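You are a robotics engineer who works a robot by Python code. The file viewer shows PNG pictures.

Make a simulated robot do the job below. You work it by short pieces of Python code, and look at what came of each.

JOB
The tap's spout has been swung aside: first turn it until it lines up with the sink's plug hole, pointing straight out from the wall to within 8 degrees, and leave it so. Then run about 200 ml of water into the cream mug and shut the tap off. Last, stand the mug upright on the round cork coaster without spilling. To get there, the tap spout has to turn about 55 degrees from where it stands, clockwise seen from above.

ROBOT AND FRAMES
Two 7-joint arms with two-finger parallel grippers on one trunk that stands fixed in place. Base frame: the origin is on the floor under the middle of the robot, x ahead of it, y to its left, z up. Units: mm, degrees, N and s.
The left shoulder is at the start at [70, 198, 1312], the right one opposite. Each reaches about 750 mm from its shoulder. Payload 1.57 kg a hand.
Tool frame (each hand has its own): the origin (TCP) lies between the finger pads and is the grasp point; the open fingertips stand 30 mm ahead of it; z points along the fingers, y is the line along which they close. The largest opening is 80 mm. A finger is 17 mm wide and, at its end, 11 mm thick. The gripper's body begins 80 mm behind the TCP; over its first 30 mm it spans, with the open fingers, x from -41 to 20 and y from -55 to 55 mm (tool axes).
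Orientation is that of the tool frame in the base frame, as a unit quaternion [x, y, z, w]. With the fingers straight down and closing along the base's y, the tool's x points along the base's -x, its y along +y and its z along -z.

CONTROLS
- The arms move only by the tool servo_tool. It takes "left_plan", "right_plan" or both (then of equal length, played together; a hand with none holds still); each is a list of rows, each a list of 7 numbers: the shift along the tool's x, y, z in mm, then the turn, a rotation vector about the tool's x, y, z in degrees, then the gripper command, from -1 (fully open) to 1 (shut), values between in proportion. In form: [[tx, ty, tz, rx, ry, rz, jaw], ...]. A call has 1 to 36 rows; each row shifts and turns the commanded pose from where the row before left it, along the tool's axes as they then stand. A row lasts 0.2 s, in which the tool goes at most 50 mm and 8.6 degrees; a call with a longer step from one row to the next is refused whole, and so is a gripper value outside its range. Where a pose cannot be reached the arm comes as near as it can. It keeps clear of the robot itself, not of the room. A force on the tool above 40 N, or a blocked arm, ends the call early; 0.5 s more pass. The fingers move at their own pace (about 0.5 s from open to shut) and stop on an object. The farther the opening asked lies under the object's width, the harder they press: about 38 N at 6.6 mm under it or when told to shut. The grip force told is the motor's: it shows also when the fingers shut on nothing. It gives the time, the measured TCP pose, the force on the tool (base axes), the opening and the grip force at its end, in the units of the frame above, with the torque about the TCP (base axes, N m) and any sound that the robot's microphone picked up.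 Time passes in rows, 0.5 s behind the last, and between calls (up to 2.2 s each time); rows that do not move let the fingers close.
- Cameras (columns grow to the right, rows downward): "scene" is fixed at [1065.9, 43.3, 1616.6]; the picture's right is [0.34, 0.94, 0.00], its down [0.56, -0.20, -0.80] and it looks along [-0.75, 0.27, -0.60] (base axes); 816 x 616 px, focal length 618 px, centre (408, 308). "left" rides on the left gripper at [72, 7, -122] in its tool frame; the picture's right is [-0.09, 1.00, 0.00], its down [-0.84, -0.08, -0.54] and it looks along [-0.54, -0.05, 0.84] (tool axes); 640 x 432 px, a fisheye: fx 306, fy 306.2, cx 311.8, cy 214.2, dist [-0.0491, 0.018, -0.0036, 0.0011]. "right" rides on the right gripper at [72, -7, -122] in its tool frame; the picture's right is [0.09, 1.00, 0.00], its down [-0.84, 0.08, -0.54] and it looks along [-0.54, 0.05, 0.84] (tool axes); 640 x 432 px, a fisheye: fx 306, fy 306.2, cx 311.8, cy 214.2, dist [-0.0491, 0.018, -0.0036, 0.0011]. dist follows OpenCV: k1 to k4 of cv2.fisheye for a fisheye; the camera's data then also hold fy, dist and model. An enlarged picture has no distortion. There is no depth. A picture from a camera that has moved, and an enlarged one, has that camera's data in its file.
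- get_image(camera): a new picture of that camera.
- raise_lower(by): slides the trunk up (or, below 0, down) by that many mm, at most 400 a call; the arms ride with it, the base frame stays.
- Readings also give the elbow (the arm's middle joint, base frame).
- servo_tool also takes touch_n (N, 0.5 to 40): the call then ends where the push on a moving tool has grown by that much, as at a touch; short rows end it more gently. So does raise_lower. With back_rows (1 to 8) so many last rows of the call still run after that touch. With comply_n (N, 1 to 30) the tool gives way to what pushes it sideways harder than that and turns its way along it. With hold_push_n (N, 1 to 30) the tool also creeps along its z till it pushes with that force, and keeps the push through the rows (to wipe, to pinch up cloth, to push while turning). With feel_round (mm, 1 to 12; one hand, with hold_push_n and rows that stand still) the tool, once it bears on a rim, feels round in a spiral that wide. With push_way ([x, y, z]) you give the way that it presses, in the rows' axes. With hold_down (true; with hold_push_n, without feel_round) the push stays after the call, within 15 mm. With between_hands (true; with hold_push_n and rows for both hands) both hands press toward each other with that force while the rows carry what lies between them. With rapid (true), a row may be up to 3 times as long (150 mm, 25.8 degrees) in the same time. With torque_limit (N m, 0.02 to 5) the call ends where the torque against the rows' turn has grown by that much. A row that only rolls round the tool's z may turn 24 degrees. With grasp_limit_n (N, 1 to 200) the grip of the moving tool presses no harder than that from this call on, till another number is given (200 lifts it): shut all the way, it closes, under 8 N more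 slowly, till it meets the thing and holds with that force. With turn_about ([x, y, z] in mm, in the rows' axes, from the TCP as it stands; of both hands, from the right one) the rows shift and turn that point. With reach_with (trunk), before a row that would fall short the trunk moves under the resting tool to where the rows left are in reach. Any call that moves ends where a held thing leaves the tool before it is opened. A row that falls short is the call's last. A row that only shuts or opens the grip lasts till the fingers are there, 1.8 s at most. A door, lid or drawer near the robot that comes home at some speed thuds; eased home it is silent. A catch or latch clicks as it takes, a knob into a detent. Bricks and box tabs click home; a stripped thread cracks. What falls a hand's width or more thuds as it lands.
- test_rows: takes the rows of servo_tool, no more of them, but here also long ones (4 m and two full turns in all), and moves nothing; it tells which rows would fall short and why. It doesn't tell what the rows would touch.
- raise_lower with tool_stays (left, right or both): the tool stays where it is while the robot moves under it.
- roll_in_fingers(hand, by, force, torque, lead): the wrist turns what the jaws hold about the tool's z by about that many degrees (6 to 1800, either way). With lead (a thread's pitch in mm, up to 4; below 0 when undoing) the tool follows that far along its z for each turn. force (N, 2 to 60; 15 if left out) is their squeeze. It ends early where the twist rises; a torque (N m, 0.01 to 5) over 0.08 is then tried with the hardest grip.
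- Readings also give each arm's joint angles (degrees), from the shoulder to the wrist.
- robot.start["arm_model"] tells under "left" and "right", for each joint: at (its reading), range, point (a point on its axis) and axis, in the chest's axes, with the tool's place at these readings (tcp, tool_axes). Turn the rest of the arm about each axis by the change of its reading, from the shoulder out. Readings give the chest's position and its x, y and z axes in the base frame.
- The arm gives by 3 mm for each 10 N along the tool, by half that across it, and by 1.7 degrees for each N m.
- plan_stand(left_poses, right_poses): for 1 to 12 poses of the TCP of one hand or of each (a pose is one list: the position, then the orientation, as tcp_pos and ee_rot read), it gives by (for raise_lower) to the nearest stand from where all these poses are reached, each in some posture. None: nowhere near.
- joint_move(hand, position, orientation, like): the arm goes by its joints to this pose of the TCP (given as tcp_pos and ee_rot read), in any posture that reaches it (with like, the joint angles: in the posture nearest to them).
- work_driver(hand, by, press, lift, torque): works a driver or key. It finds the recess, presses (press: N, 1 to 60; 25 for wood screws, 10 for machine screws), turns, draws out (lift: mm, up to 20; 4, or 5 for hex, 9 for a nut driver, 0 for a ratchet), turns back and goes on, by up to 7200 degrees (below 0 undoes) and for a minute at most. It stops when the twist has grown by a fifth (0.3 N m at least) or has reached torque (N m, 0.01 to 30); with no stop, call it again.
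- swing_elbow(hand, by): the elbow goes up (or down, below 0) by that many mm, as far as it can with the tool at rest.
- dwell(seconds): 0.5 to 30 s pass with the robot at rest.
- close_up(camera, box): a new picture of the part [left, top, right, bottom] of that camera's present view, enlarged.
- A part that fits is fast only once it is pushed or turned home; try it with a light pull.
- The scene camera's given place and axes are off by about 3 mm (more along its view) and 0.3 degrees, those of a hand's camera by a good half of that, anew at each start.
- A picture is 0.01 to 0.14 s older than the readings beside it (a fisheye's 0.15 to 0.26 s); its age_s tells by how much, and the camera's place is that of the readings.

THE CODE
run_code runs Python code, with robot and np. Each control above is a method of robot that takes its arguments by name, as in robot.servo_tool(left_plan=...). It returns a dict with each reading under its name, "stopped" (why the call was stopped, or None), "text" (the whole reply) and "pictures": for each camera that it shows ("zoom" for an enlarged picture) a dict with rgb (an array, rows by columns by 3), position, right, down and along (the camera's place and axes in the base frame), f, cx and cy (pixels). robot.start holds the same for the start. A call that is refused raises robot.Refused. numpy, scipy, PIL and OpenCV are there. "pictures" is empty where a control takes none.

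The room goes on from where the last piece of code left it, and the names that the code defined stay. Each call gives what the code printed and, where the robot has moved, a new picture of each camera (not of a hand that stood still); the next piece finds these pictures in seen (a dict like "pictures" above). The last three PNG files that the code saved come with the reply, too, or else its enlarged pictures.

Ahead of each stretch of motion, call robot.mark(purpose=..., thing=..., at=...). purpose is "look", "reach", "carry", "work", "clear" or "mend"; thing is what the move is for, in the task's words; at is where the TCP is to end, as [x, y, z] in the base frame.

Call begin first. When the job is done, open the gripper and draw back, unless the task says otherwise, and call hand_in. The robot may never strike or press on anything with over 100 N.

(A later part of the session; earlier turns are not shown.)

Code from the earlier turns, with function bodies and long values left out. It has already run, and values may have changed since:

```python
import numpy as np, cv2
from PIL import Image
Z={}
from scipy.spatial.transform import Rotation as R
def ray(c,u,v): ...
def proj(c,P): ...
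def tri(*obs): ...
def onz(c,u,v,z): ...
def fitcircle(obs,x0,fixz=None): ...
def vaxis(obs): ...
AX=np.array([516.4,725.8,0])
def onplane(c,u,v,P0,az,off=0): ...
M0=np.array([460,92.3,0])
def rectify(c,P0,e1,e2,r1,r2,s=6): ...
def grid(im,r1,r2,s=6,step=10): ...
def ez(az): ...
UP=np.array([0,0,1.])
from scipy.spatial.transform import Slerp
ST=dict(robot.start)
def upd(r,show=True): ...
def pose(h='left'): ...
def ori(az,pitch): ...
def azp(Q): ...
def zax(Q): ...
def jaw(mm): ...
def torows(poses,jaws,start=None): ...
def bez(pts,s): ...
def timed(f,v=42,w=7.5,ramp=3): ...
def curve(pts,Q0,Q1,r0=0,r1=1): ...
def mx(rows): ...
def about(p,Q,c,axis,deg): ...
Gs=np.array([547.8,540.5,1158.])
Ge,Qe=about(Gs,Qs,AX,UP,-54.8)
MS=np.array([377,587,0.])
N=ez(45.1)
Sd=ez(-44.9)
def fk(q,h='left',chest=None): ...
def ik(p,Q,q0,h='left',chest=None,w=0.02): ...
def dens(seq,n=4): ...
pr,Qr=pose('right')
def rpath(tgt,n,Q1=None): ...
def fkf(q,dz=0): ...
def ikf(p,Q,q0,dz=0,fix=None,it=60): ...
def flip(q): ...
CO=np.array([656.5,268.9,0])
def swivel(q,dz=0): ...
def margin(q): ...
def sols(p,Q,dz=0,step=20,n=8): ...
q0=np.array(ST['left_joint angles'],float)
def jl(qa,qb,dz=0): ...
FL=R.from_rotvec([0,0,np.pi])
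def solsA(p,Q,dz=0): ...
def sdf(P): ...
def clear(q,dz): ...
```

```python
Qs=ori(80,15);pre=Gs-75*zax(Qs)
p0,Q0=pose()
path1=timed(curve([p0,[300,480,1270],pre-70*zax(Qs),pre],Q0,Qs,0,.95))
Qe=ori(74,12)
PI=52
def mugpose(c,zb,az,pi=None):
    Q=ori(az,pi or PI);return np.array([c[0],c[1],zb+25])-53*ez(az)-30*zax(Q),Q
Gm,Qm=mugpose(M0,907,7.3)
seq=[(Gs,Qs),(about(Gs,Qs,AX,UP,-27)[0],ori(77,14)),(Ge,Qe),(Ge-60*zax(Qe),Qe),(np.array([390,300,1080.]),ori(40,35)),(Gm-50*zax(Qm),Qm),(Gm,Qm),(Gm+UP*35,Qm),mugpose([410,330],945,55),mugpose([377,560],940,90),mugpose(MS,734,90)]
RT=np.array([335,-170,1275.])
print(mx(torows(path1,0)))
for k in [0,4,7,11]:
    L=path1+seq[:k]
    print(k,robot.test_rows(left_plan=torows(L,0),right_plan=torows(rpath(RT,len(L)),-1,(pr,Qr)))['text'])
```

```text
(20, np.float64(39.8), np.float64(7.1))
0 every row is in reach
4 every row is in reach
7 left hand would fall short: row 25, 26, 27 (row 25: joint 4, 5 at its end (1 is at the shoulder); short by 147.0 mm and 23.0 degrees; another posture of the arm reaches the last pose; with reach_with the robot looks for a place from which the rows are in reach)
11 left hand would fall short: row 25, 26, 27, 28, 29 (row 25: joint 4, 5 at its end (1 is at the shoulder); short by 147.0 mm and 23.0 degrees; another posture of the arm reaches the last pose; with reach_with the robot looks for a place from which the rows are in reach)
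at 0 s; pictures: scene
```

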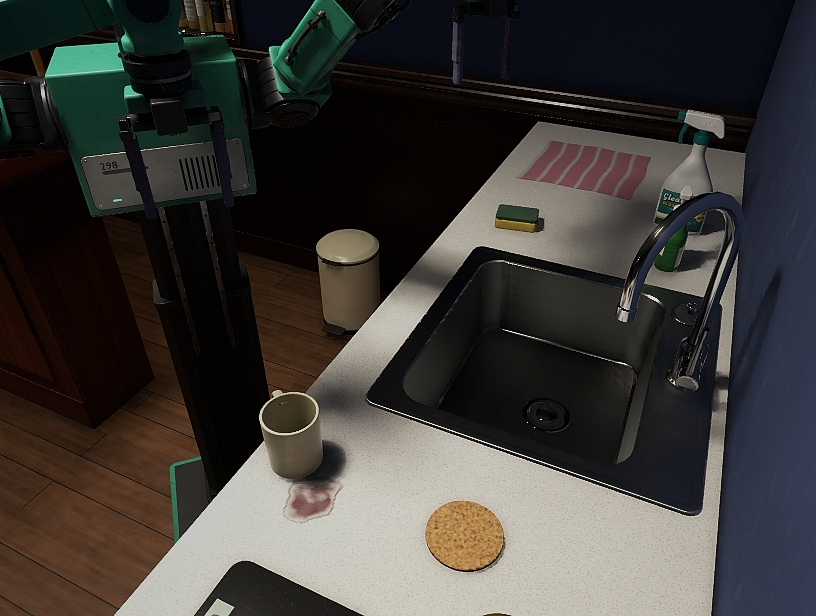

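```python
def tomug(pa,Qa,Gm,Qm,back=50):
    pm=Gm-back*zax(Qm);a0=azp(Qa);a1=azp(Qm)
    pts=[pa,pa-130*zax(Qa)+np.array([10,0,-10]),[480,300,1030],pm+np.array([5,70,25]),pm]
    return lambda s:(bez(pts,s),ori(a0[0]+(a1[0]-a0[0])*s**2.2,a0[1]+(a1[1]-a0[1])*s**1.3))
f=tomug(Ge,Qe,Gm,Qm)
for s in np.linspace(0,1,11):
    p,Q=f(s);q,e=ikf(p,Q,[0,-3,10,110,150,70,20],0,fix=1);print(p,azp(Q),q.round(),round(e))
seq=seq[:3]+[f(s) for s in [.15,.3,.45,.6,.75,.9,1]]+[(Gm,Qm),(Gm+UP*30,Qm),mugpose([450,330],940,55),mugpose([377,560],940,90),mugpose(MS,734,90)]
for k in [10,11,15]:
    L=path1+seq[:k]
    print(k,robot.test_rows(left_plan=torows(L,0),right_plan=torows(rpath(RT,len(L)),-1,(pr,Qr)))['text'])
```

```text
[ 383.1  593.3 1158. ] [74. 12.  0.] [ 13.  -3.  51. 121. 146.  50.  16.] 0
[ 380.4  541.8 1156.2] [73.6 14.  -0. ] [  4.  -3.  41. 130. 142.  61.  24.] 0
[ 387.2  486.  1141.5] [72.1 16.9  0. ] [ -2.  -3.  30. 135. 136.  70.  31.] 0
[ 396.7  427.7 1119.4] [69.3 20.4  0. ] [ -7.  -3.  18. 138. 131.  77.  37.] 0
[ 404.3  368.3 1094.3] [65.1 24.2  0. ] [-10.  -3.   8. 139. 128.  81.  41.] 0
[ 406.8  309.6 1069.6] [59.5 28.2 -0. ] [-14.  -3.  -2. 139. 127.  84.  44.] 0
[ 402.8  253.1 1047.6] [52.3 32.6  0. ] [-17.  -3. -10. 139. 128.  85.  46.] 0
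[ 392.9  200.3 1029.5] [43.6 37.2  0. ] [-21.  -3. -16. 140. 130.  83.  44.] 0
[ 379.3  152.7 1015.5] [33.2 41.9 -0. ] [-26.  -3. -20. 141. 135.  80.  39.] 0
[ 365.9  111.9 1004.7] [21.1 46.9  0. ] [-29.  -3. -22. 142. 144.  78.  30.] 0
[358.6  79.3 995. ] [ 7.3 52.   0. ] [-29.  -3. -20. 141. 156.  77.  17.] 0
10 every row is in reach
11 every row is in reach
15 every row is in reach
at 0 s; pictures: scene
```

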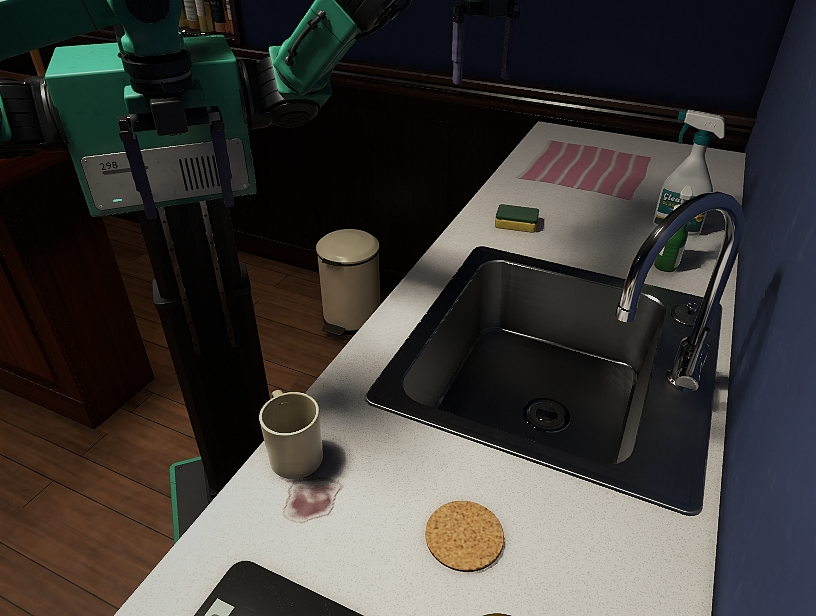

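```python
L=torows(path1,list(np.linspace(-1,jaw(56),len(path1))));Rr=torows(rpath(RT,len(path1)),-1,(pr,Qr))
t=robot.test_rows(left_plan=L,right_plan=Rr)['text'];print(t)
if 'every row' in t:
    robot.mark(purpose='reach',thing='tap spout',at=[float(x) for x in Gs])
    r=upd(robot.servo_tool(left_plan=L,right_plan=Rr));print(r['text']);print(pre)
```

```text
every row is in reach
t 5.9 stopped None pos [535.1, 466.1, 1180.1] azp [80.1 14.9 -0.2] F [0.2, 0.4, 1.1] T [0.02, -0.05, -0.02] open 55.0 gf 0.1 q [34.5, -4.7, 19.7, 96.7, 106.1, 73.0, 42.7] elbow [233.4, 186.4, 1122.3] chest [4.5, -0.8, 1312.2]
time_s: 5.9
left_tcp_pos: [535.1, 466.1, 1180.1]
left_ee_rot: [0.608, 0.509, 0.466, -0.393]
left_ft_force: [0.2, 0.4, 1.1]
left_torque: [0.02, -0.05, -0.02]
left_opening: 55.0
left_grasp_force: 0.1
left_joint angles: [34.5, -4.7, 19.7, 96.7, 106.1, 73.0, 42.7]
left_elbow: [233.4, 186.4, 1122.3]
right_tcp_pos: [334.3, -170.6, 1275.6]
right_ee_rot: [0.0, 1.0, -0.001, -0.001]
right_ft_force: [0.6, 0.2, -0.1]
right_torque: [0.01, -0.02, 0.0]
right_opening: 80.0
right_grasp_force: 0.1
right_joint angles: [111.9, 62.5, -70.8, 131.6, 125.1, -110.4, 77.4]
right_elbow: [194.3, -406.5, 1371.4]
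left joints allow a turn about the tool's z of: [240.0, -130.0]
right joints allow a turn about the tool's z of: [100.0, -250.0]
trunk travel left (down, up): [-885.0, 55.0]
chest position: [4.5, -0.8, 1312.2]
chest axes: [[1.0, 0.0, -0.0024], [0.0, 1.0, 0.0001], [0.0024, -0.0001, 1.0]]
[ 535.2  469.2 1177.4]
at 6 s; pictures: scene, right, left
```

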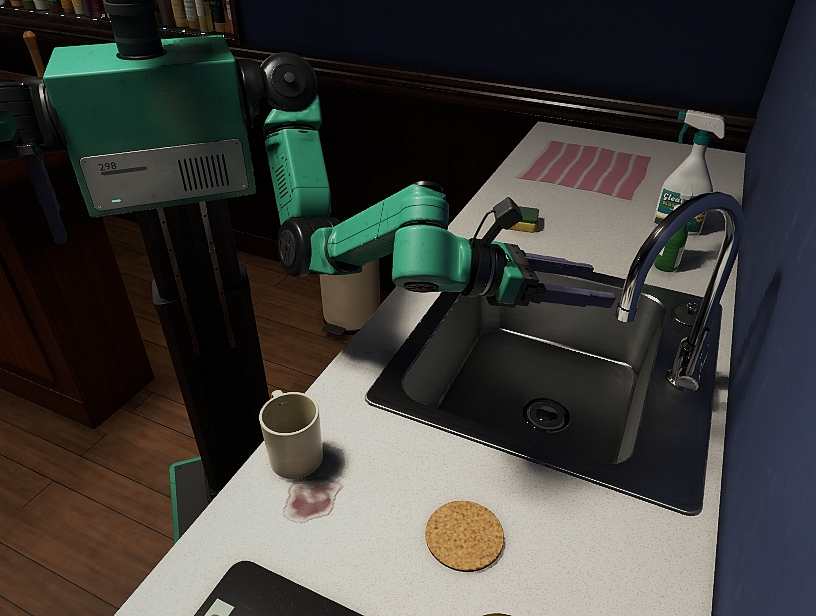

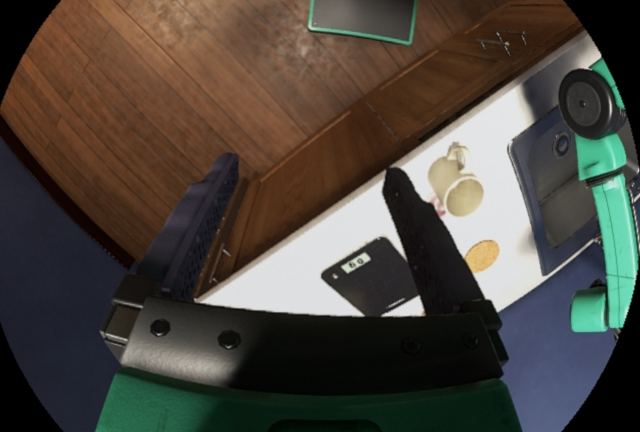

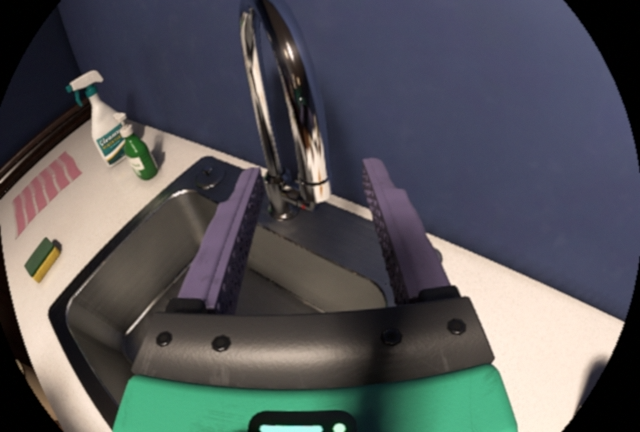

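```python
S1=dict(seen)
Z['l_tap2']=robot.close_up(camera='left',box=[245,125,355,235])['pictures']['zoom']
Z['r_mug2']=robot.close_up(camera='right',box=[412,135,498,221])['pictures']['zoom']
Z['r_co2']=robot.close_up(camera='right',box=[452,226,512,286])['pictures']['zoom']
def circ(c,z,r,n=60): return np.array([[c[0]+r*np.cos(a),c[1]+r*np.sin(a),z] for a in np.linspace(0,2*np.pi,n)])
def draw(c,curves,name=None,col=(255,0,0)):
    im=np.ascontiguousarray(c['rgb']).copy()
    for P in curves:
        for u,v in proj(c,P):
            if abs(u)<5000 and abs(v)<5000: cv2.circle(im,(int(round(u)),int(round(v))),1,col,-1)
    if name: Image.fromarray(im).save(name)
    return im
def seg(a,b,n=20): return np.array(a)+np.linspace(0,1,n)[:,None]*(np.array(b)-np.array(a))
HP=[(40,984),(45,987),(50,988),(55,987),(60,984),(64,980),(67,975),(69,969),(70,962),(69,955),(67,948),(64,942),(60,936),(55,931),(50,928),(45,925),(40,924)]
def mugm(c,zb,az):
    c=np.array([c[0],c[1],0.]);return [circ(c,zb+95,40),circ(c,zb+3,38)]+[np.array([c-r*ez(az)+o*ez(az+90)+UP*(z-907+zb) for r,z in HP]) for o in (-7,7)]
draw(Z['l_tap2'],[circ(Gs,1114,13),circ(Gs,1131,13),circ(AX,912,29),seg(AX+UP*910,AX+UP*1150),seg([557.2,682.5,976.3],[562.2,680.5,1065.5])],'a.png',(0,255,0))
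draw(Z['r_mug2'],mugm(M0,907,7.3),'b.png');draw(Z['r_co2'],[circ(CO,912.6,49.7)],'c.png');
```

```text
at 6 s; pictures: a.png, b.png, c.png
```

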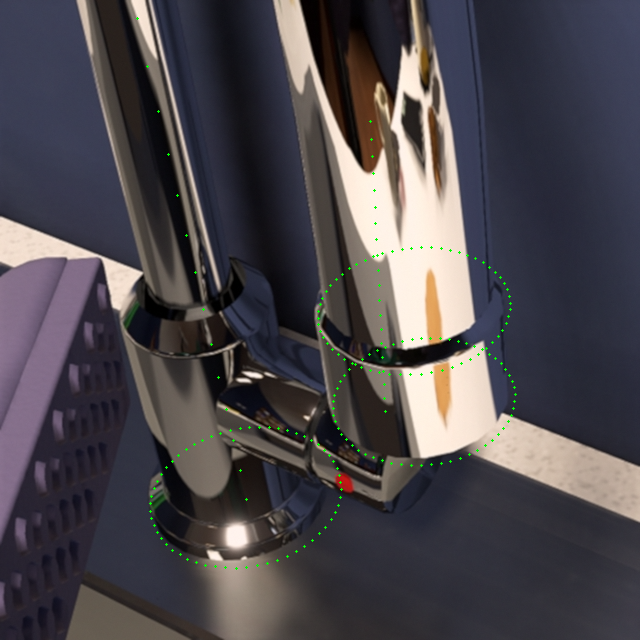

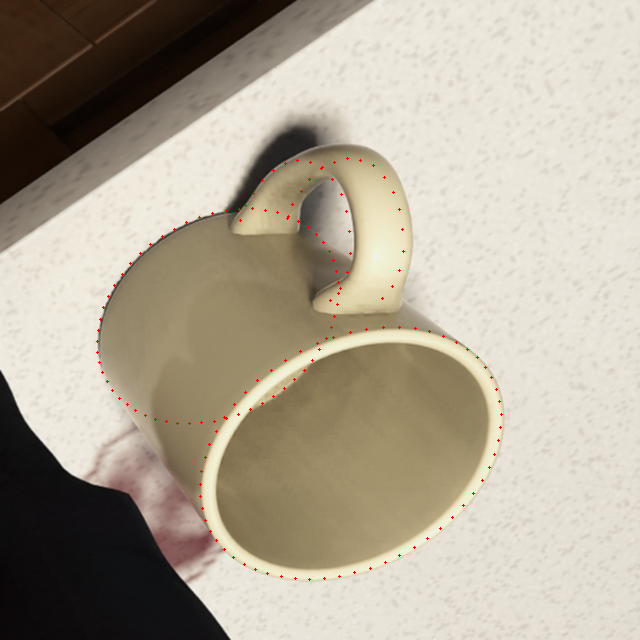

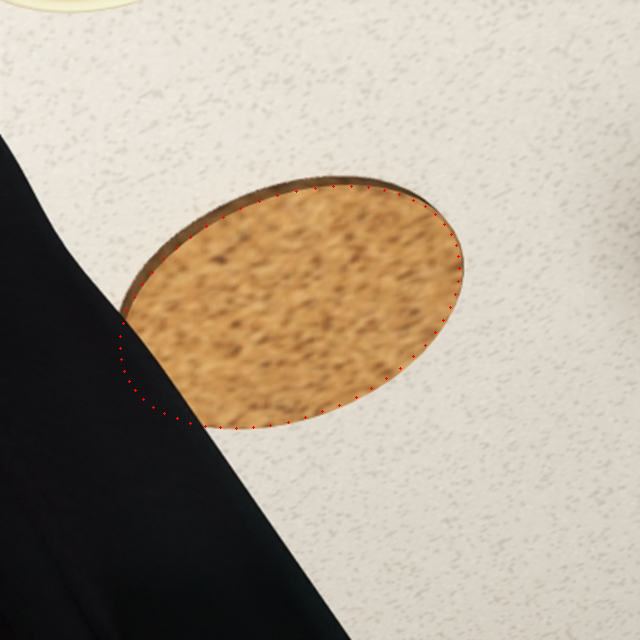

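```python
def line(p1,Q1=None,v=35,w=7,ramp=2,start=None):
    p,Q=start or pose();return timed(curve([p,p1],Q,Q if Q1 is None else Q1),v,w,ramp)
Gs=np.array([547.2,540.8,1158.])
P=line(Gs,Qs,v=25)
robot.mark(purpose='reach',thing='tap spout',at=[float(x) for x in Gs])
r=upd(robot.servo_tool(left_plan=torows(P+[P[-1]]*3,[jaw(56)]*(len(P)-2)+[jaw(48),jaw(40)]+[1,1,1]),grasp_limit_n=10))
```

```text
t 9.8 stopped None pos [548.5, 541.3, 1158.3] azp [80.1 15.2  0.2] F [1.1, -1.7, -0.1] T [-0.01, 0.06, -0.01] open 23.0 gf 12.0 q [38.9, 4.5, 26.4, 83.5, 111.8, 65.0, 46.4] elbow [247.6, 229.6, 1136.1] chest [5.0, -0.9, 1312.7]
at 10 s; pictures: scene, left
```

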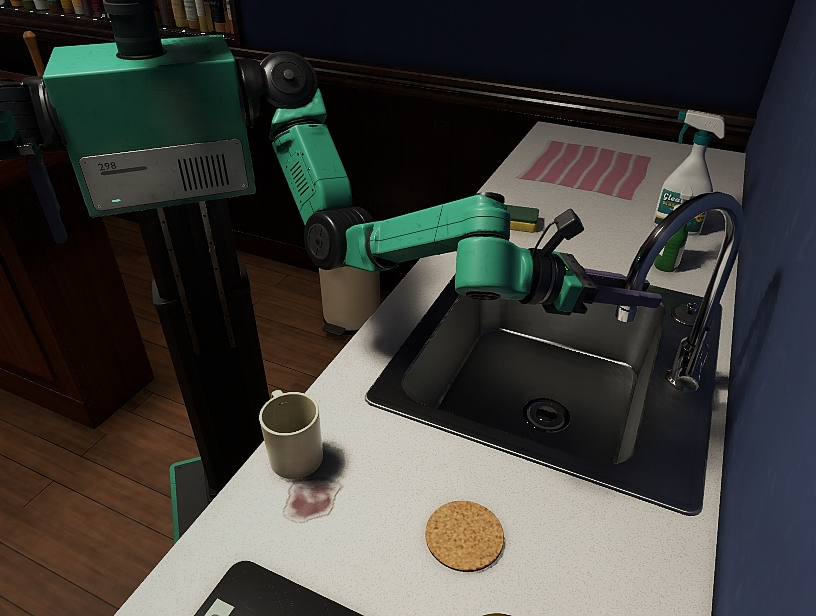

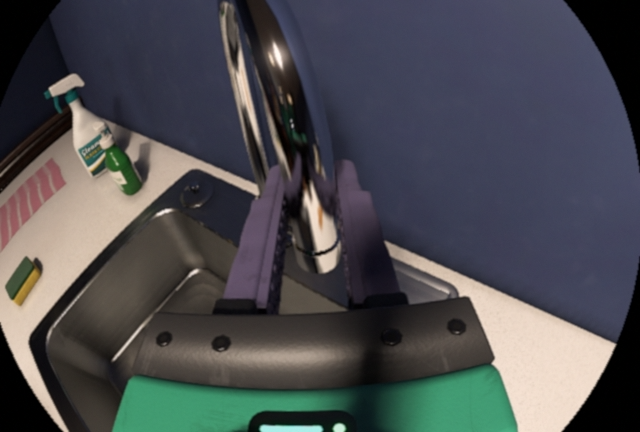

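```python
p,Q=pose();a0=np.degrees(np.arctan2(*(p-AX)[[1,0]]));dA=-135-a0;print(a0,dA)
sl=Slerp([0,1],R.concatenate([Q,ori(74,15)]))
P=timed(lambda s:(about(p,Q,AX,UP,dA*s)[0],sl(s)),v=15,ramp=3)
rows=torows(P,1);t=robot.test_rows(left_plan=rows)['text'];print(t,mx(rows))
if 'every row' in t:
    robot.mark(purpose='work',thing='tap spout',at=[float(x) for x in P[-1][0]])
    r=upd(robot.servo_tool(left_plan=rows));print(P[-1][0])
    Z['l_sp3']=robot.close_up(camera='left',box=[240,130,440,330])['pictures']['zoom']
    Z['s_sp3']=robot.close_up(camera='scene',box=[540,170,720,305])['pictures']['zoom']
```

```text
-80.13026141762221 -54.86973858237779
every row is in reach (15, np.float64(14.9), np.float64(0.5))
t 13.2 stopped None pos [383.4, 590.9, 1158.0] azp [74.  14.6 -0.3] F [0.6, -1.7, 2.5] T [0.0, 0.03, -0.09] open 23.0 gf 11.7 q [7.3, 4.9, 47.5, 121.7, 149.5, 59.4, 21.4] elbow [118.6, 240.9, 1069.3] chest [3.0, -0.6, 1312.4]
[ 384.   593.4 1158.3]
at 13 s; pictures: scene, left, 062_zoom.png, 063_zoom.png
```

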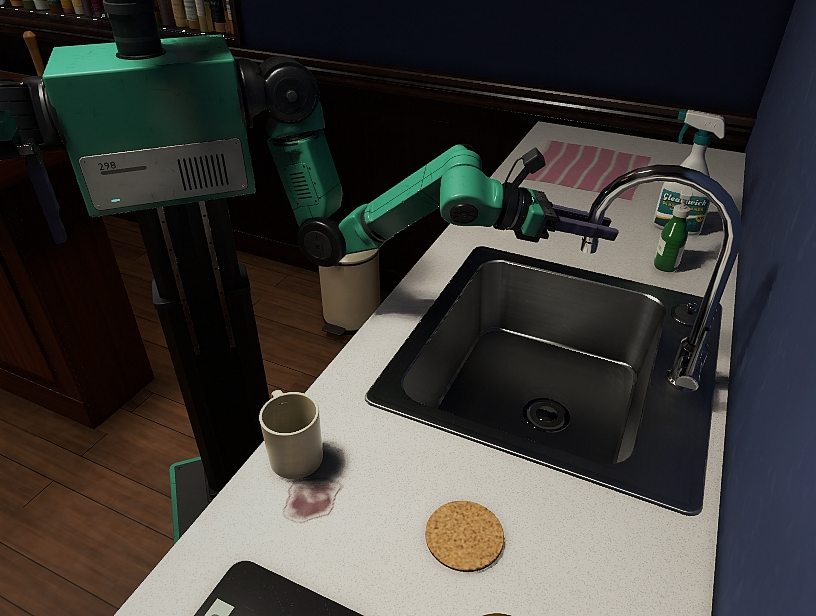

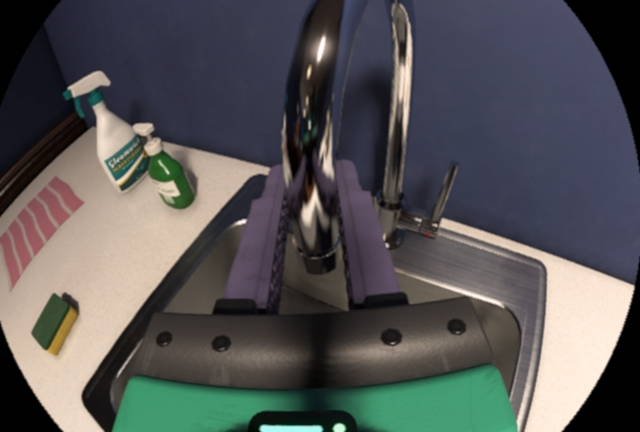

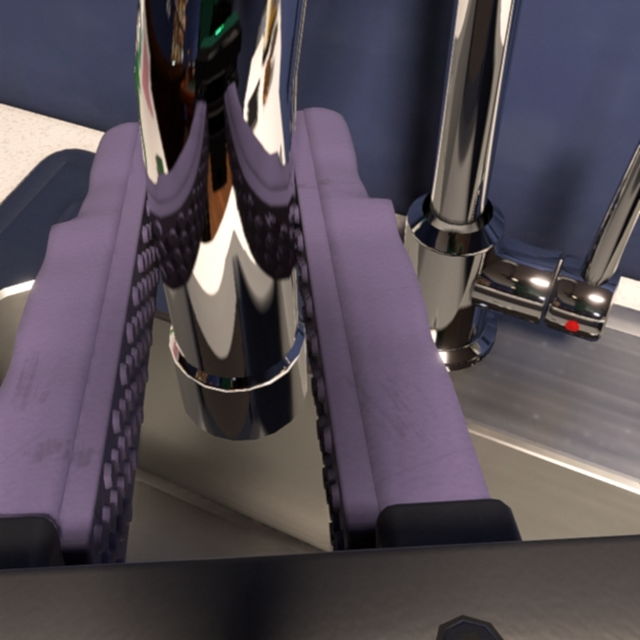

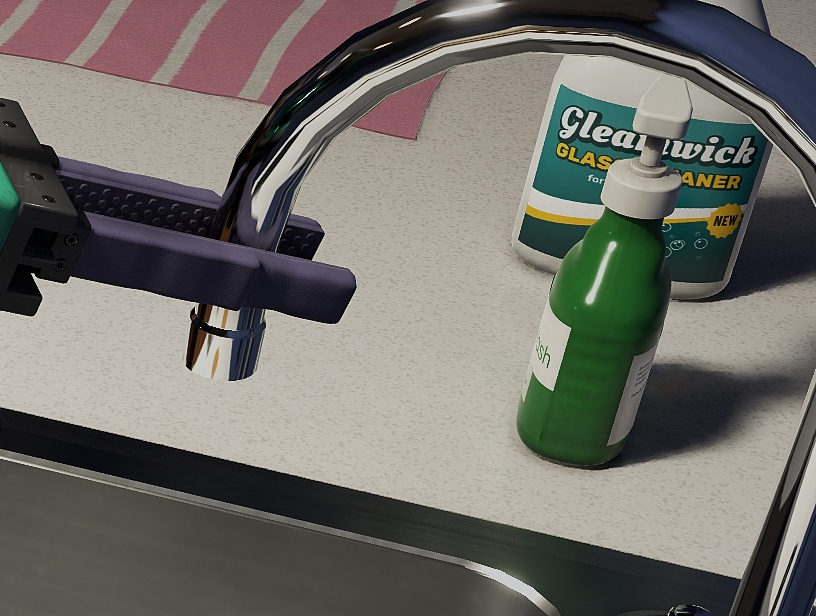

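```python
NZ,e=tri((Z['s_sp3'],221,363),(Z['l_sp3'],242,385));ang=np.degrees(np.arctan2(*(NZ-AX)[[1,0]]));print(NZ,e,ang,onz(Z['s_sp3'],221,363,1114))
print('red',tri((Z['s_lever'],260,469),(Z['l_tap2'],344,483),(Z['l_sp3'],572,326)))
Z['l_lev3']=robot.close_up(camera='left',box=[385,155,475,245])['pictures']['zoom']
if abs(ang+135)<2.5:
    p,Q=pose()
    P=[(p,Q)]*2+timed(tomug(p,Q,Gm,Qm,back=48),v=40,ramp=3)
    J=[jaw(54)]*8+list(np.linspace(jaw(54),jaw(44),len(P)-8))
    rows=torows(P,J);t=robot.test_rows(left_plan=rows)['text'];print(t,mx(rows))
    for a,b in P[:8]: print(b.inv().apply(np.array([NZ[0],NZ[1],1158])-a))
```

```text
[ 382.2  592.6 1112.8] [0.6, 0.6] -135.2318065402006 [ 384.1  590.6 1114. ]
red (array([543.5, 676. , 958.8]), [0.5, 0.7, 0.2])
every row is in reach (21, np.float64(39.1), np.float64(7.3))
[ 0.3 -1.7  1.3]
[ 0.3 -1.7  1.3]
[ 1.  -2.3  7.7]
[ 5.1 -6.  26.5]
[ 17.9 -16.3  54.7]
[ 39.5 -33.   83.4]
[ 65.4 -52.9 107.2]
[ 93.9 -75.3 126.5]
at 13 s; pictures: scene, 065_zoom.png
```

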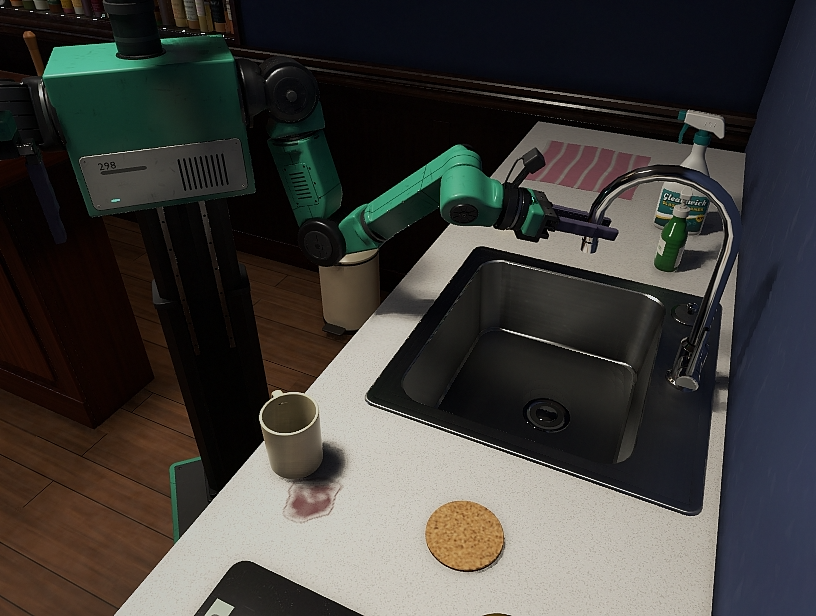

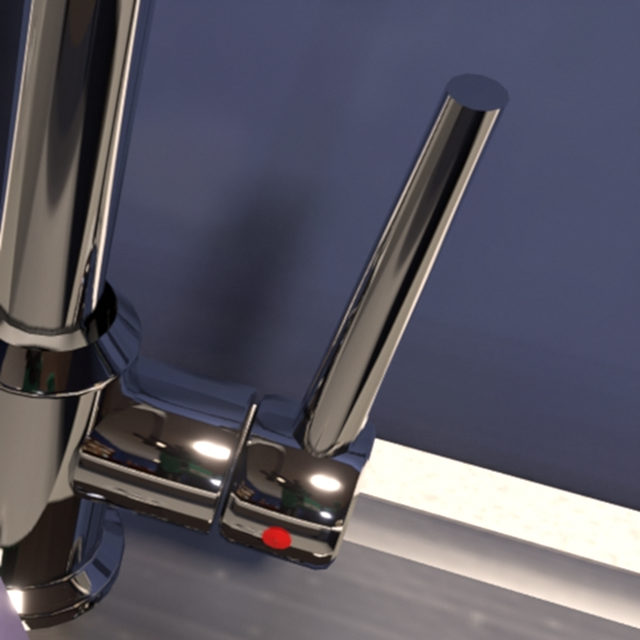

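```python
p,Q=pose()
P=[(p,Q)]*3+timed(tomug(p,Q,Gm,Qm,back=48),v=40,ramp=4)
J=[jaw(72)]*10+list(np.linspace(jaw(72),jaw(44),len(P)-10))
rows=torows(P,J);t=robot.test_rows(left_plan=rows)['text'];print(t,mx(rows))
if 'every row' in t:
    robot.mark(purpose='reach',thing='cream mug',at=[float(x) for x in Gm])
    r=upd(robot.servo_tool(left_plan=rows,grasp_limit_n=200));print(P[-1][0])
    Z['l_h']=robot.close_up(camera='left',box=[200,20,430,250])['pictures']['zoom']
    Z['r_h']=robot.close_up(camera='right',box=[410,105,520,215])['pictures']['zoom']
    draw(Z['l_h'],mugm(M0,907,7.3),'a.png');draw(Z['r_h'],mugm(M0,907,7.3),'b.png');
```

```text
every row is in reach (23, np.float64(39.1), np.float64(7.3))
t 18.8 stopped None pos [357.9, 81.0, 994.9] azp [ 6.6 52.   0.4] F [1.2, 0.4, 0.1] T [0.02, 0.0, 0.01] open 44.2 gf 0.1 q [-27.5, 2.2, -20.0, 141.9, 158.4, 79.3, 20.8] elbow [-18.6, 201.1, 1076.7] chest [2.8, -1.1, 1311.3]
[359.8  79.5 993.5]
at 19 s; pictures: scene, left, a.png, b.png
```

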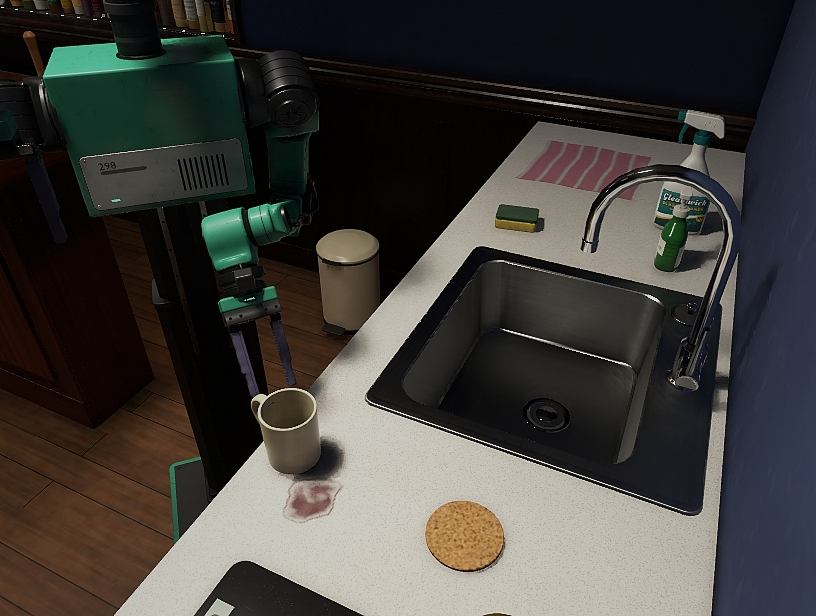

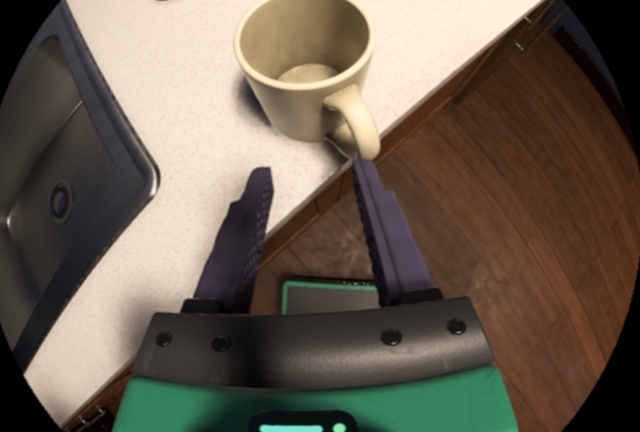

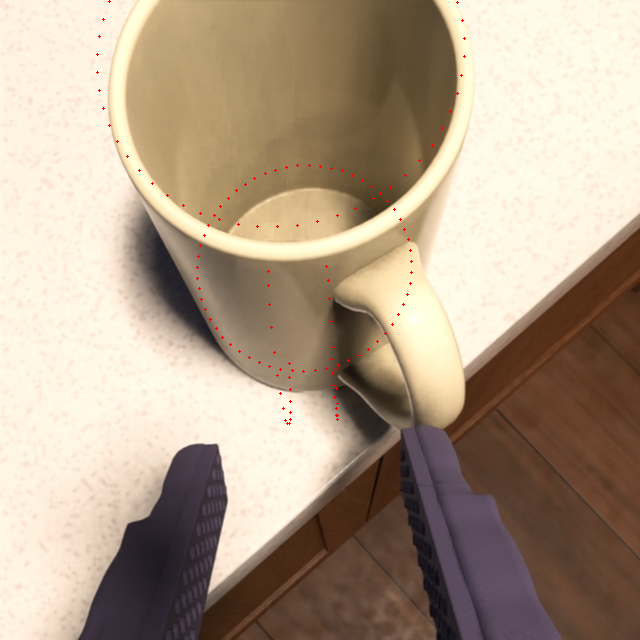

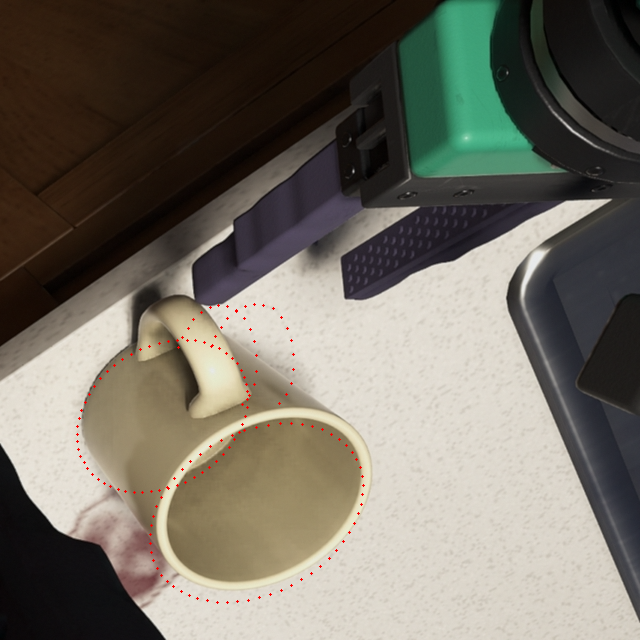

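```python
Z['s_mug2']=robot.close_up(camera='scene',box=[225,365,355,485])['pictures']['zoom']
x,e=fitcircle([(Z['l_h'],[(109,100),(474,70),(285,260),(150,203),(440,190),(137,2),(454,2)]),(Z['r_h'],[(156,522),(372,470),(285,407),(238,589),(200,437),(330,550)])],[455,92,1002,40]);print(x,e)
print(tri((Z['l_h'],375,268),(Z['r_h'],217,408)))
print('nozzle',onz(robot.close_up(camera='scene',box=[540,170,720,305])['pictures']['zoom'],221,363,1114))
M1=np.array([x[0],x[1],0])
ims=[]
for az in [30,33,36]:
    ims.append(np.vstack([draw(Z[k],mugm(M1,907,az))[a:b,c:d] for k,a,b,c,d in [('l_h',180,480,200,550),('r_h',250,550,50,400)]]))
Image.fromarray(np.hstack(ims)).save('a.png');draw(Z['s_mug2'],mugm(M1,907,33),'b.png');
```

```text
[ 450.9   89.4 1005.1   39.6] [-1.3 -0.6  0.4 -0.3  1.2 -1.8 -1.1 -0.6  0.9 -0.9  1.5  0.9  1.6]
(array([421.1,  69. , 986.6]), [1.4, 1.4])
nozzle [ 384.1  590.6 1114. ]
at 19 s; pictures: a.png, b.png
```

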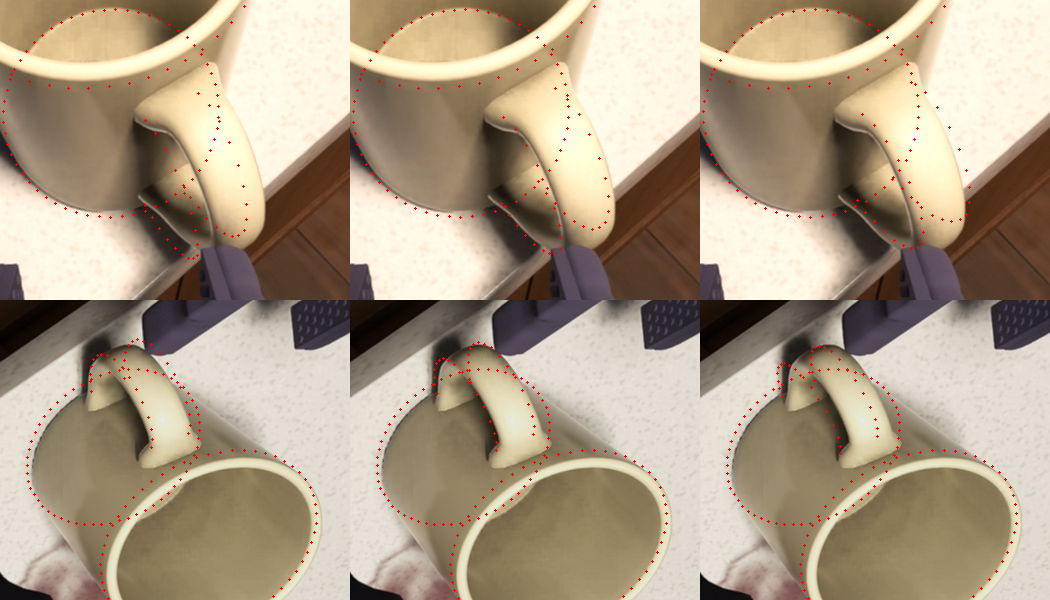

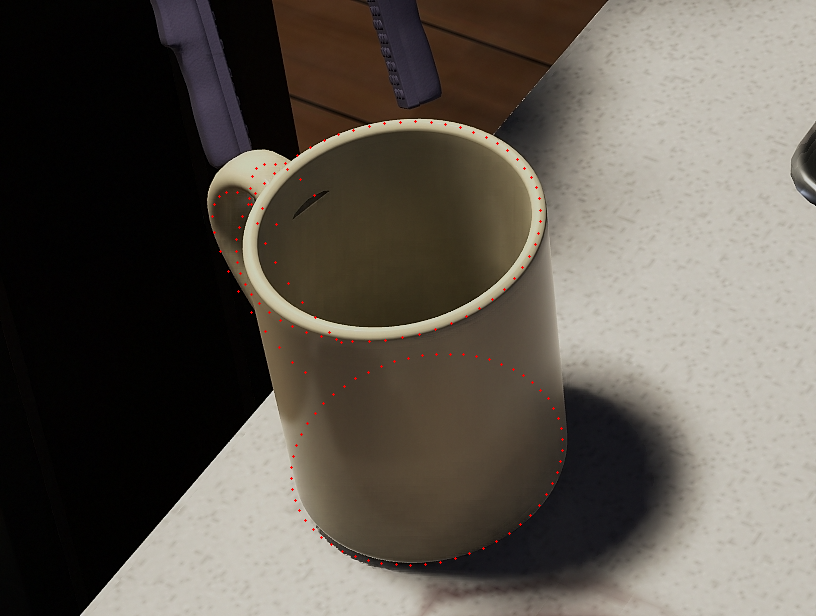

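```python
M1=np.array([451.2,90.8,0]);AZ1=35;PI=58
HP=[(40,984),(45,987.5),(50,989),(55,988.5),(61,985),(65.5,981),(69,975),(71,969),(71.5,962),(70.5,955),(68,948),(64.5,942),(60,936),(55,931),(50,928),(45,925),(40,924)]
def mugpts(c,zb,az):
    c=np.array([c[0],c[1],0.]);H=np.array([c-r*ez(az)+o*ez(az+90)+UP*(z-907+zb) for r,z in HP for o in (-3.5,0,3.5)])
    return np.vstack([H]+[circ(c,zb+h,36) for h in range(4,92,4)])   # all with 4 mm radius
def fclear(pts,p,Q,op):
    T=Q.inv().apply(pts-p);best=1e9
    for sg in (-1,1):
        for c,h in [((0,sg*(op/2+5.5),17),(9,5.5,13)),((0,sg*(op/2+7.5),-38),(11,7.5,42))]:
            d=np.abs(T-c)-h;best=min(best,(np.linalg.norm(np.maximum(d,0),axis=1)+np.minimum(d.max(1),0)).min())
    return best-4
def mugpose(c,zb,az,pi=None):
    Q=ori(az,pi or PI);return np.array([c[0],c[1],zb+26])-54*ez(az)-30*zax(Q),Q
Gm,Qm=mugpose(M1,907,AZ1)
p,Q=pose();print('now',fclear(mugpts(M1,907,AZ1),p,Q,44))
pm=Gm-50*zax(Qm)
f=curve([p,p-24*zax(Q),Gm-82*zax(Qm),pm],Q,Qm,0.1,0.8)
P=timed(f,v=16,w=6,ramp=2)
print([round(fclear(mugpts(M1,907,AZ1),*f(s),44),1) for s in np.linspace(0,1,21)])
print([round(fclear(mugpts(M1,907,AZ1),Gm-b*zax(Qm),Qm,44),1) for b in range(50,-1,-10)],fclear(mugpts(M1,907,AZ1),Gm,Qm,15))
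rows=torows(P,jaw(44));print(mx(rows))
rest=[(Gm,Qm),(Gm+UP*30,Qm),mugpose([450,330],940,65),mugpose([377,560],940,90),mugpose(MS,734,90),mugpose([377,560],940,90),mugpose([520,420],940,75),mugpose(CO,940,55),mugpose(CO,912,55)]
print(robot.test_rows(left_plan=torows(P+rest,0))['text'])
for dz in [0,-60]:
  for a,b in rest:
    q,e=ikf(a,b,[0,0,10,110,150,70,20],dz,fix=1);print(dz,a,q.round(),round(e),clear(q,dz))
```

```text
now 1.999746384146862
[np.float64(2.0), np.float64(5.1), np.float64(8.0), np.float64(9.7), np.float64(10.8), np.float64(12.0), np.float64(13.1), np.float64(14.2), np.float64(15.4), np.float64(16.7), np.float64(17.5), np.float64(18.0), np.float64(18.4), np.float64(18.6), np.float64(18.7), np.float64(18.4), np.float64(17.8), np.float64(17.8), np.float64(17.4), np.float64(16.7), np.float64(15.6)]
[np.float64(15.6), np.float64(14.5), np.float64(14.5), np.float64(14.5), np.float64(14.5), np.float64(11.4)] -4.796163466380676e-14
(9, np.float64(10.3), np.float64(5.2))
every row is in reach
0 [393.9  50.7 958.4] [  1.   0. -33. 116. 150. 101.  58.] 0 {'fore': 151, 'wrist': 226, 'hand': 47, 'fe': array([ 320.,   35., 1162.])}
0 [393.9  50.7 988.4] [  3.   0. -34. 119. 151. 107.  57.] 0 {'fore': 153, 'wrist': 256, 'hand': 77, 'fe': array([ 318.,   36., 1192.])}
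0 [420.5 266.7 991.4] [  1.   0.   3. 122. 151. 104.  50.] 0 {'fore': 151, 'wrist': 259, 'hand': 80, 'fe': array([ 356.,  215., 1193.])}
0 [377.  490.1 991.4] [ 14.   0.  43. 109. 148.  94.  36.] 0 {'fore': 163, 'wrist': 270, 'hand': 175, 'fe': array([ 331.,  408., 1188.])}
0 [377.  517.1 785.4] [ 23.   0.  64.  63. 135.  49.  45.] 0 {'fore': 102, 'wrist': 109, 'hand': 109, 'fe': array([336., 440., 985.])}
0 [377.  490.1 991.4] [ 14.   0.  43. 109. 148.  94.  36.] 0 {'fore': 163, 'wrist': 270, 'hand': 175, 'fe': array([ 331.,  408., 1188.])}
0 [501.9 352.5 991.4] [ 23.   0.  17.  94. 147.  96.  49.] 0 {'fore': 181, 'wrist': 259, 'hand': 80, 'fe': array([ 446.,  290., 1192.])}
0 [616.4 211.6 991.4] [ 46.   0.  -6.  57. 157.  86.  58.] 0 {'fore': 247, 'wrist': 259, 'hand': 80, 'fe': array([ 551.,  172., 1195.])}
0 [616.4 211.6 963.4] [ 46.   0.  -7.  52. 157.  81.  60.] 0 {'fore': 247, 'wrist': 231, 'hand': 52, 'fe': array([ 554.,  171., 1168.])}
-60 [393.9  50.7 958.4] [  7.   0. -35. 122. 152. 114.  55.] 0 {'fore': 96, 'wrist': 226, 'hand': 47, 'fe': array([ 317.,   37., 1161.])}
-60 [393.9  50.7 988.4] [ 12.   0. -35. 124. 153. 120.  54.] 0 {'fore': 101, 'wrist': 256, 'hand': 77, 'fe': array([ 316.,   37., 1191.])}
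-60 [420.5 266.7 991.4] [  7.   0.   3. 128. 149. 115.  43.] 0 {'fore': 97, 'wrist': 259, 'hand': 80, 'fe': array([ 349.,  214., 1190.])}
-60 [377.  490.1 991.4] [ 21.   0.  43. 115. 143. 102.  29.] 0 {'fore': 114, 'wrist': 270, 'hand': 175, 'fe': array([ 327.,  402., 1184.])}
-60 [377.  517.1 785.4] [ 16.   0.  53.  80. 146.  65.  44.] 0 {'fore': 83, 'wrist': 109, 'hand': 109, 'fe': array([335., 439., 984.])}
-60 [377.  490.1 991.4] [ 21.   0.  43. 115. 143. 102.  29.] 0 {'fore': 114, 'wrist': 270, 'hand': 175, 'fe': array([ 327.,  402., 1184.])}
-60 [501.9 352.5 991.4] [ 28.   0.  17. 100. 144. 105.  43.] 0 {'fore': 132, 'wrist': 259, 'hand': 80, 'fe': array([ 441.,  288., 1190.])}
-60 [616.4 211.6 991.4] [ 48.   0.  -5.  65. 157.  95.  53.] 0 {'fore': 196, 'wrist': 259, 'hand': 80, 'fe': array([ 547.,  172., 1194.])}
-60 [616.4 211.6 963.4] [ 47.   0.  -6.  62. 157.  91.  55.] 0 {'fore': 190, 'wrist': 231, 'hand': 52, 'fe': array([ 549.,  172., 1167.])}
at 19 s; pictures: scene
```

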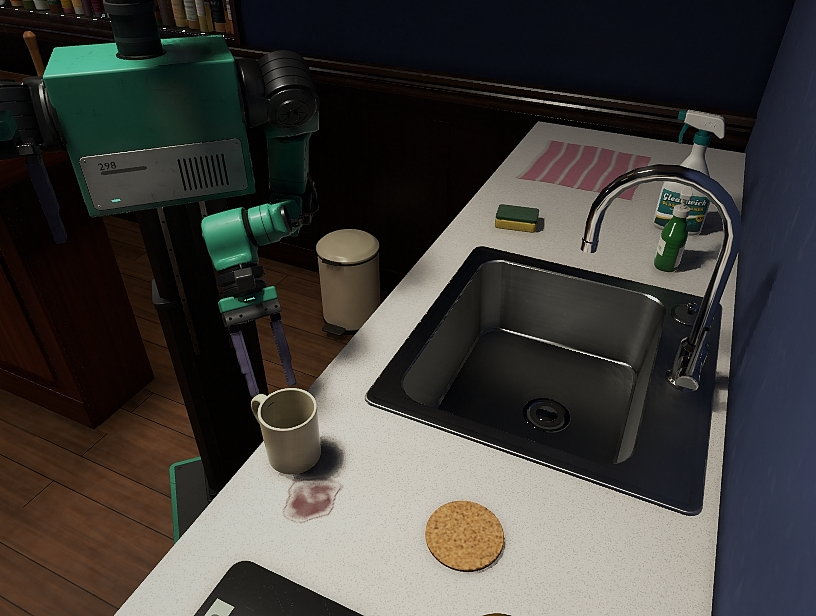

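```python
def chain(*fs):
    n=len(fs);return lambda s:fs[min(int(s*n),n-1)](s*n-min(int(s*n),n-1))
P=timed(chain(f,curve([pm,Gm-10*zax(Qm)],Qm,Qm)),v=15,w=6,ramp=2)
robot.mark(purpose='mend',thing='cream mug',at=[float(x) for x in Gm])
r=upd(robot.servo_tool(left_plan=torows(P,jaw(44))));print(P[-1][0])
Z['l_h']=robot.close_up(camera='left',box=[200,30,430,280])['pictures']['zoom']
Z['r_h']=robot.close_up(camera='right',box=[400,105,510,215])['pictures']['zoom']
draw(Z['l_h'],mugm(M1,907,AZ1),'a.png');draw(Z['r_h'],mugm(M1,907,AZ1),'b.png');
```

```text
t 21.9 stopped None pos [391.1, 49.3, 965.7] azp [35.2 57.6  0.1] F [-0.2, -0.2, 0.3] T [0.01, 0.0, 0.0] open 44.2 gf 0.1 q [-6.6, -7.4, -29.8, 119.1, 141.6, 97.5, 51.2] elbow [67.5, 152.8, 1063.7] chest [2.8, -1.5, 1312.6]
[389.6  47.7 966.9]
at 22 s; pictures: scene, left, a.png, b.png
```

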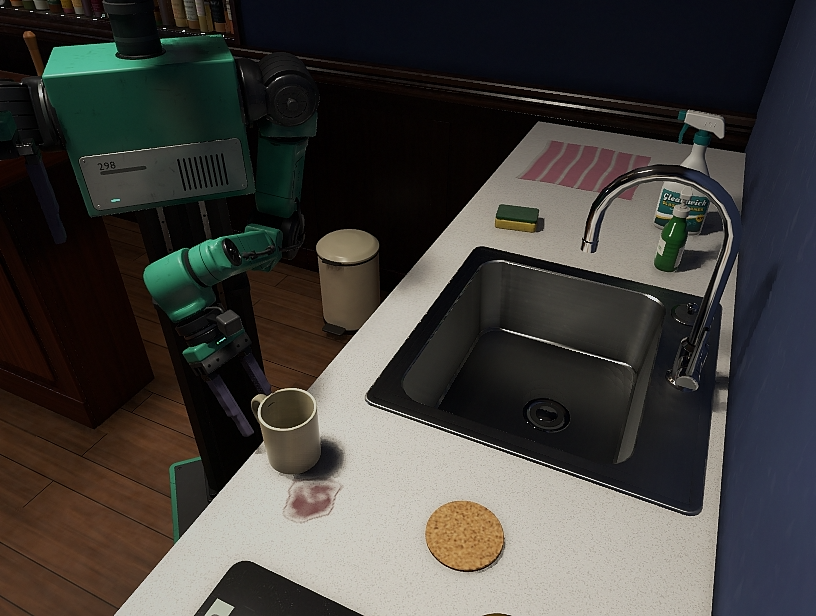

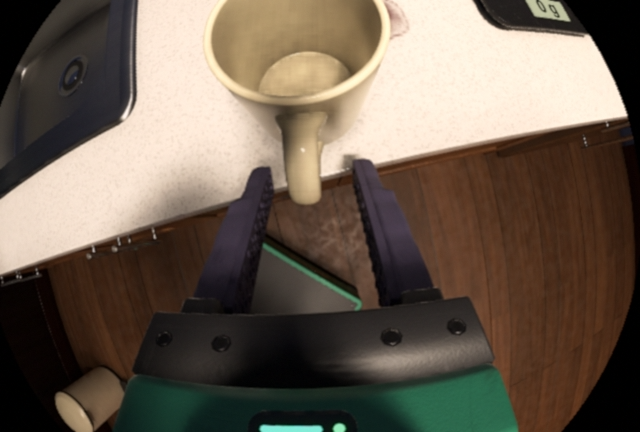

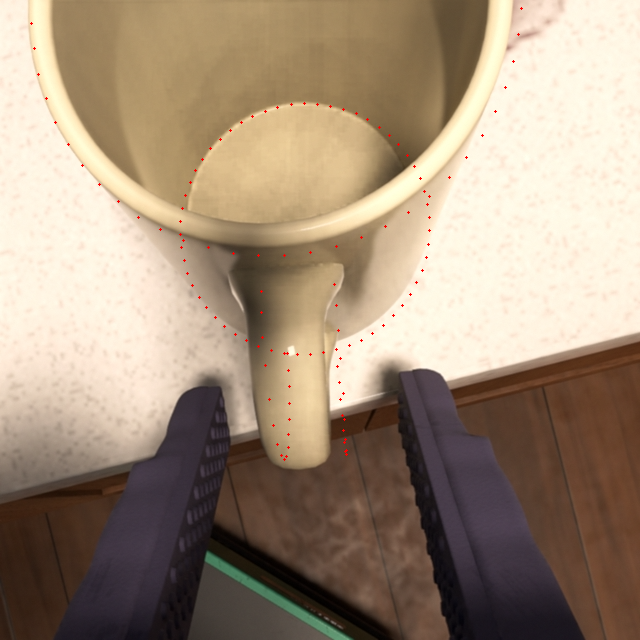

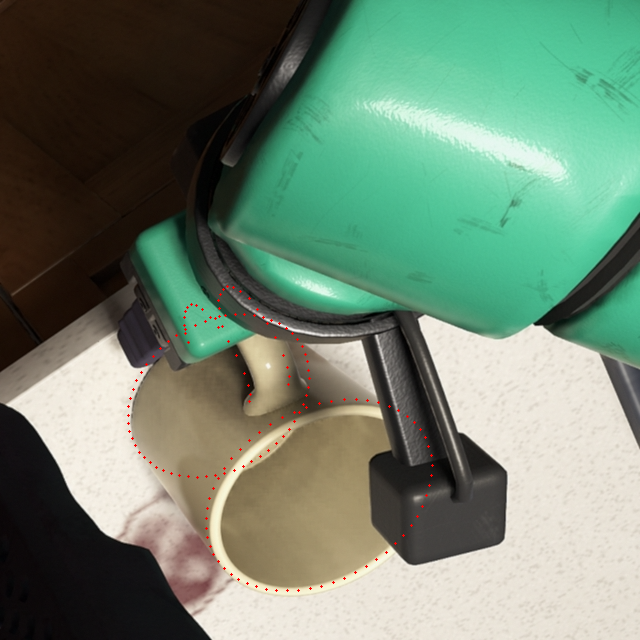

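```python
p,Q=pose();c=Z['l_h']
print(proj(c,[p+Q.apply([8.5,-22.1,30]),p+Q.apply([8.5,22.1,30])]))
x,e=fitcircle([(c,[(29,10),(514,10),(280,247),(100,183),(450,160),(55,115),(498,80)])],[451,91,1002,40],1002);print(x,e)
h1=onz(c,287,265,987);h2=onz(c,294,440,975);print(h1,h2,[np.degrees(np.arctan2(x[1]-h[1],x[0]-h[0])) for h in (h1,h2)])
M1=np.array([x[0],x[1],0]);AZ1=float(np.degrees(np.arctan2(x[1]-h2[1],x[0]-h2[0])))
Gm,Qm=mugpose(M1,907,AZ1);print(Q.inv().apply(Gm-p))
if abs(AZ1-34)<3 and np.linalg.norm(Gm-p)<14:
    P=line(Gm,Qm,v=6,ramp=1)
    robot.mark(purpose='reach',thing='cream mug',at=[float(v) for v in Gm])
    r=upd(robot.servo_tool(left_plan=torows(P+[P[-1]]*4,list(np.linspace(jaw(40),jaw(30),len(P)))+[jaw(22),jaw(15),1,1])))
    print(Gm)
    Z['s_g']=robot.close_up(camera='scene',box=[205,355,355,485])['pictures']['zoom']
```

```text
[[221.5 381.1]
 [396.6 365.1]]
[ 451.6   91.9 1002.3   39.6] [ 0.1  0.1  0.1  0.3 -0.2 -0.3 -0.1]
[420.3  71.1 987. ] [393.2  54.5 975. ] [np.float64(33.65376524615217), np.float64(32.64057940904178)]
[-0.4 -3.1  8.4]
t 25.0 stopped None pos [391.3, 54.0, 958.1] azp [32.1 58.4  0.1] F [-0.4, 0.0, -0.4] T [-0.05, 0.14, 0.02] open 13.9 gf 37.3 q [-7.5, -5.9, -28.5, 119.4, 144.5, 95.5, 49.0] elbow [59.6, 161.7, 1066.2] chest [2.9, -1.7, 1312.6]
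[392.7  54.2 958.4]
at 25 s; pictures: scene, left, 082_zoom.png
```

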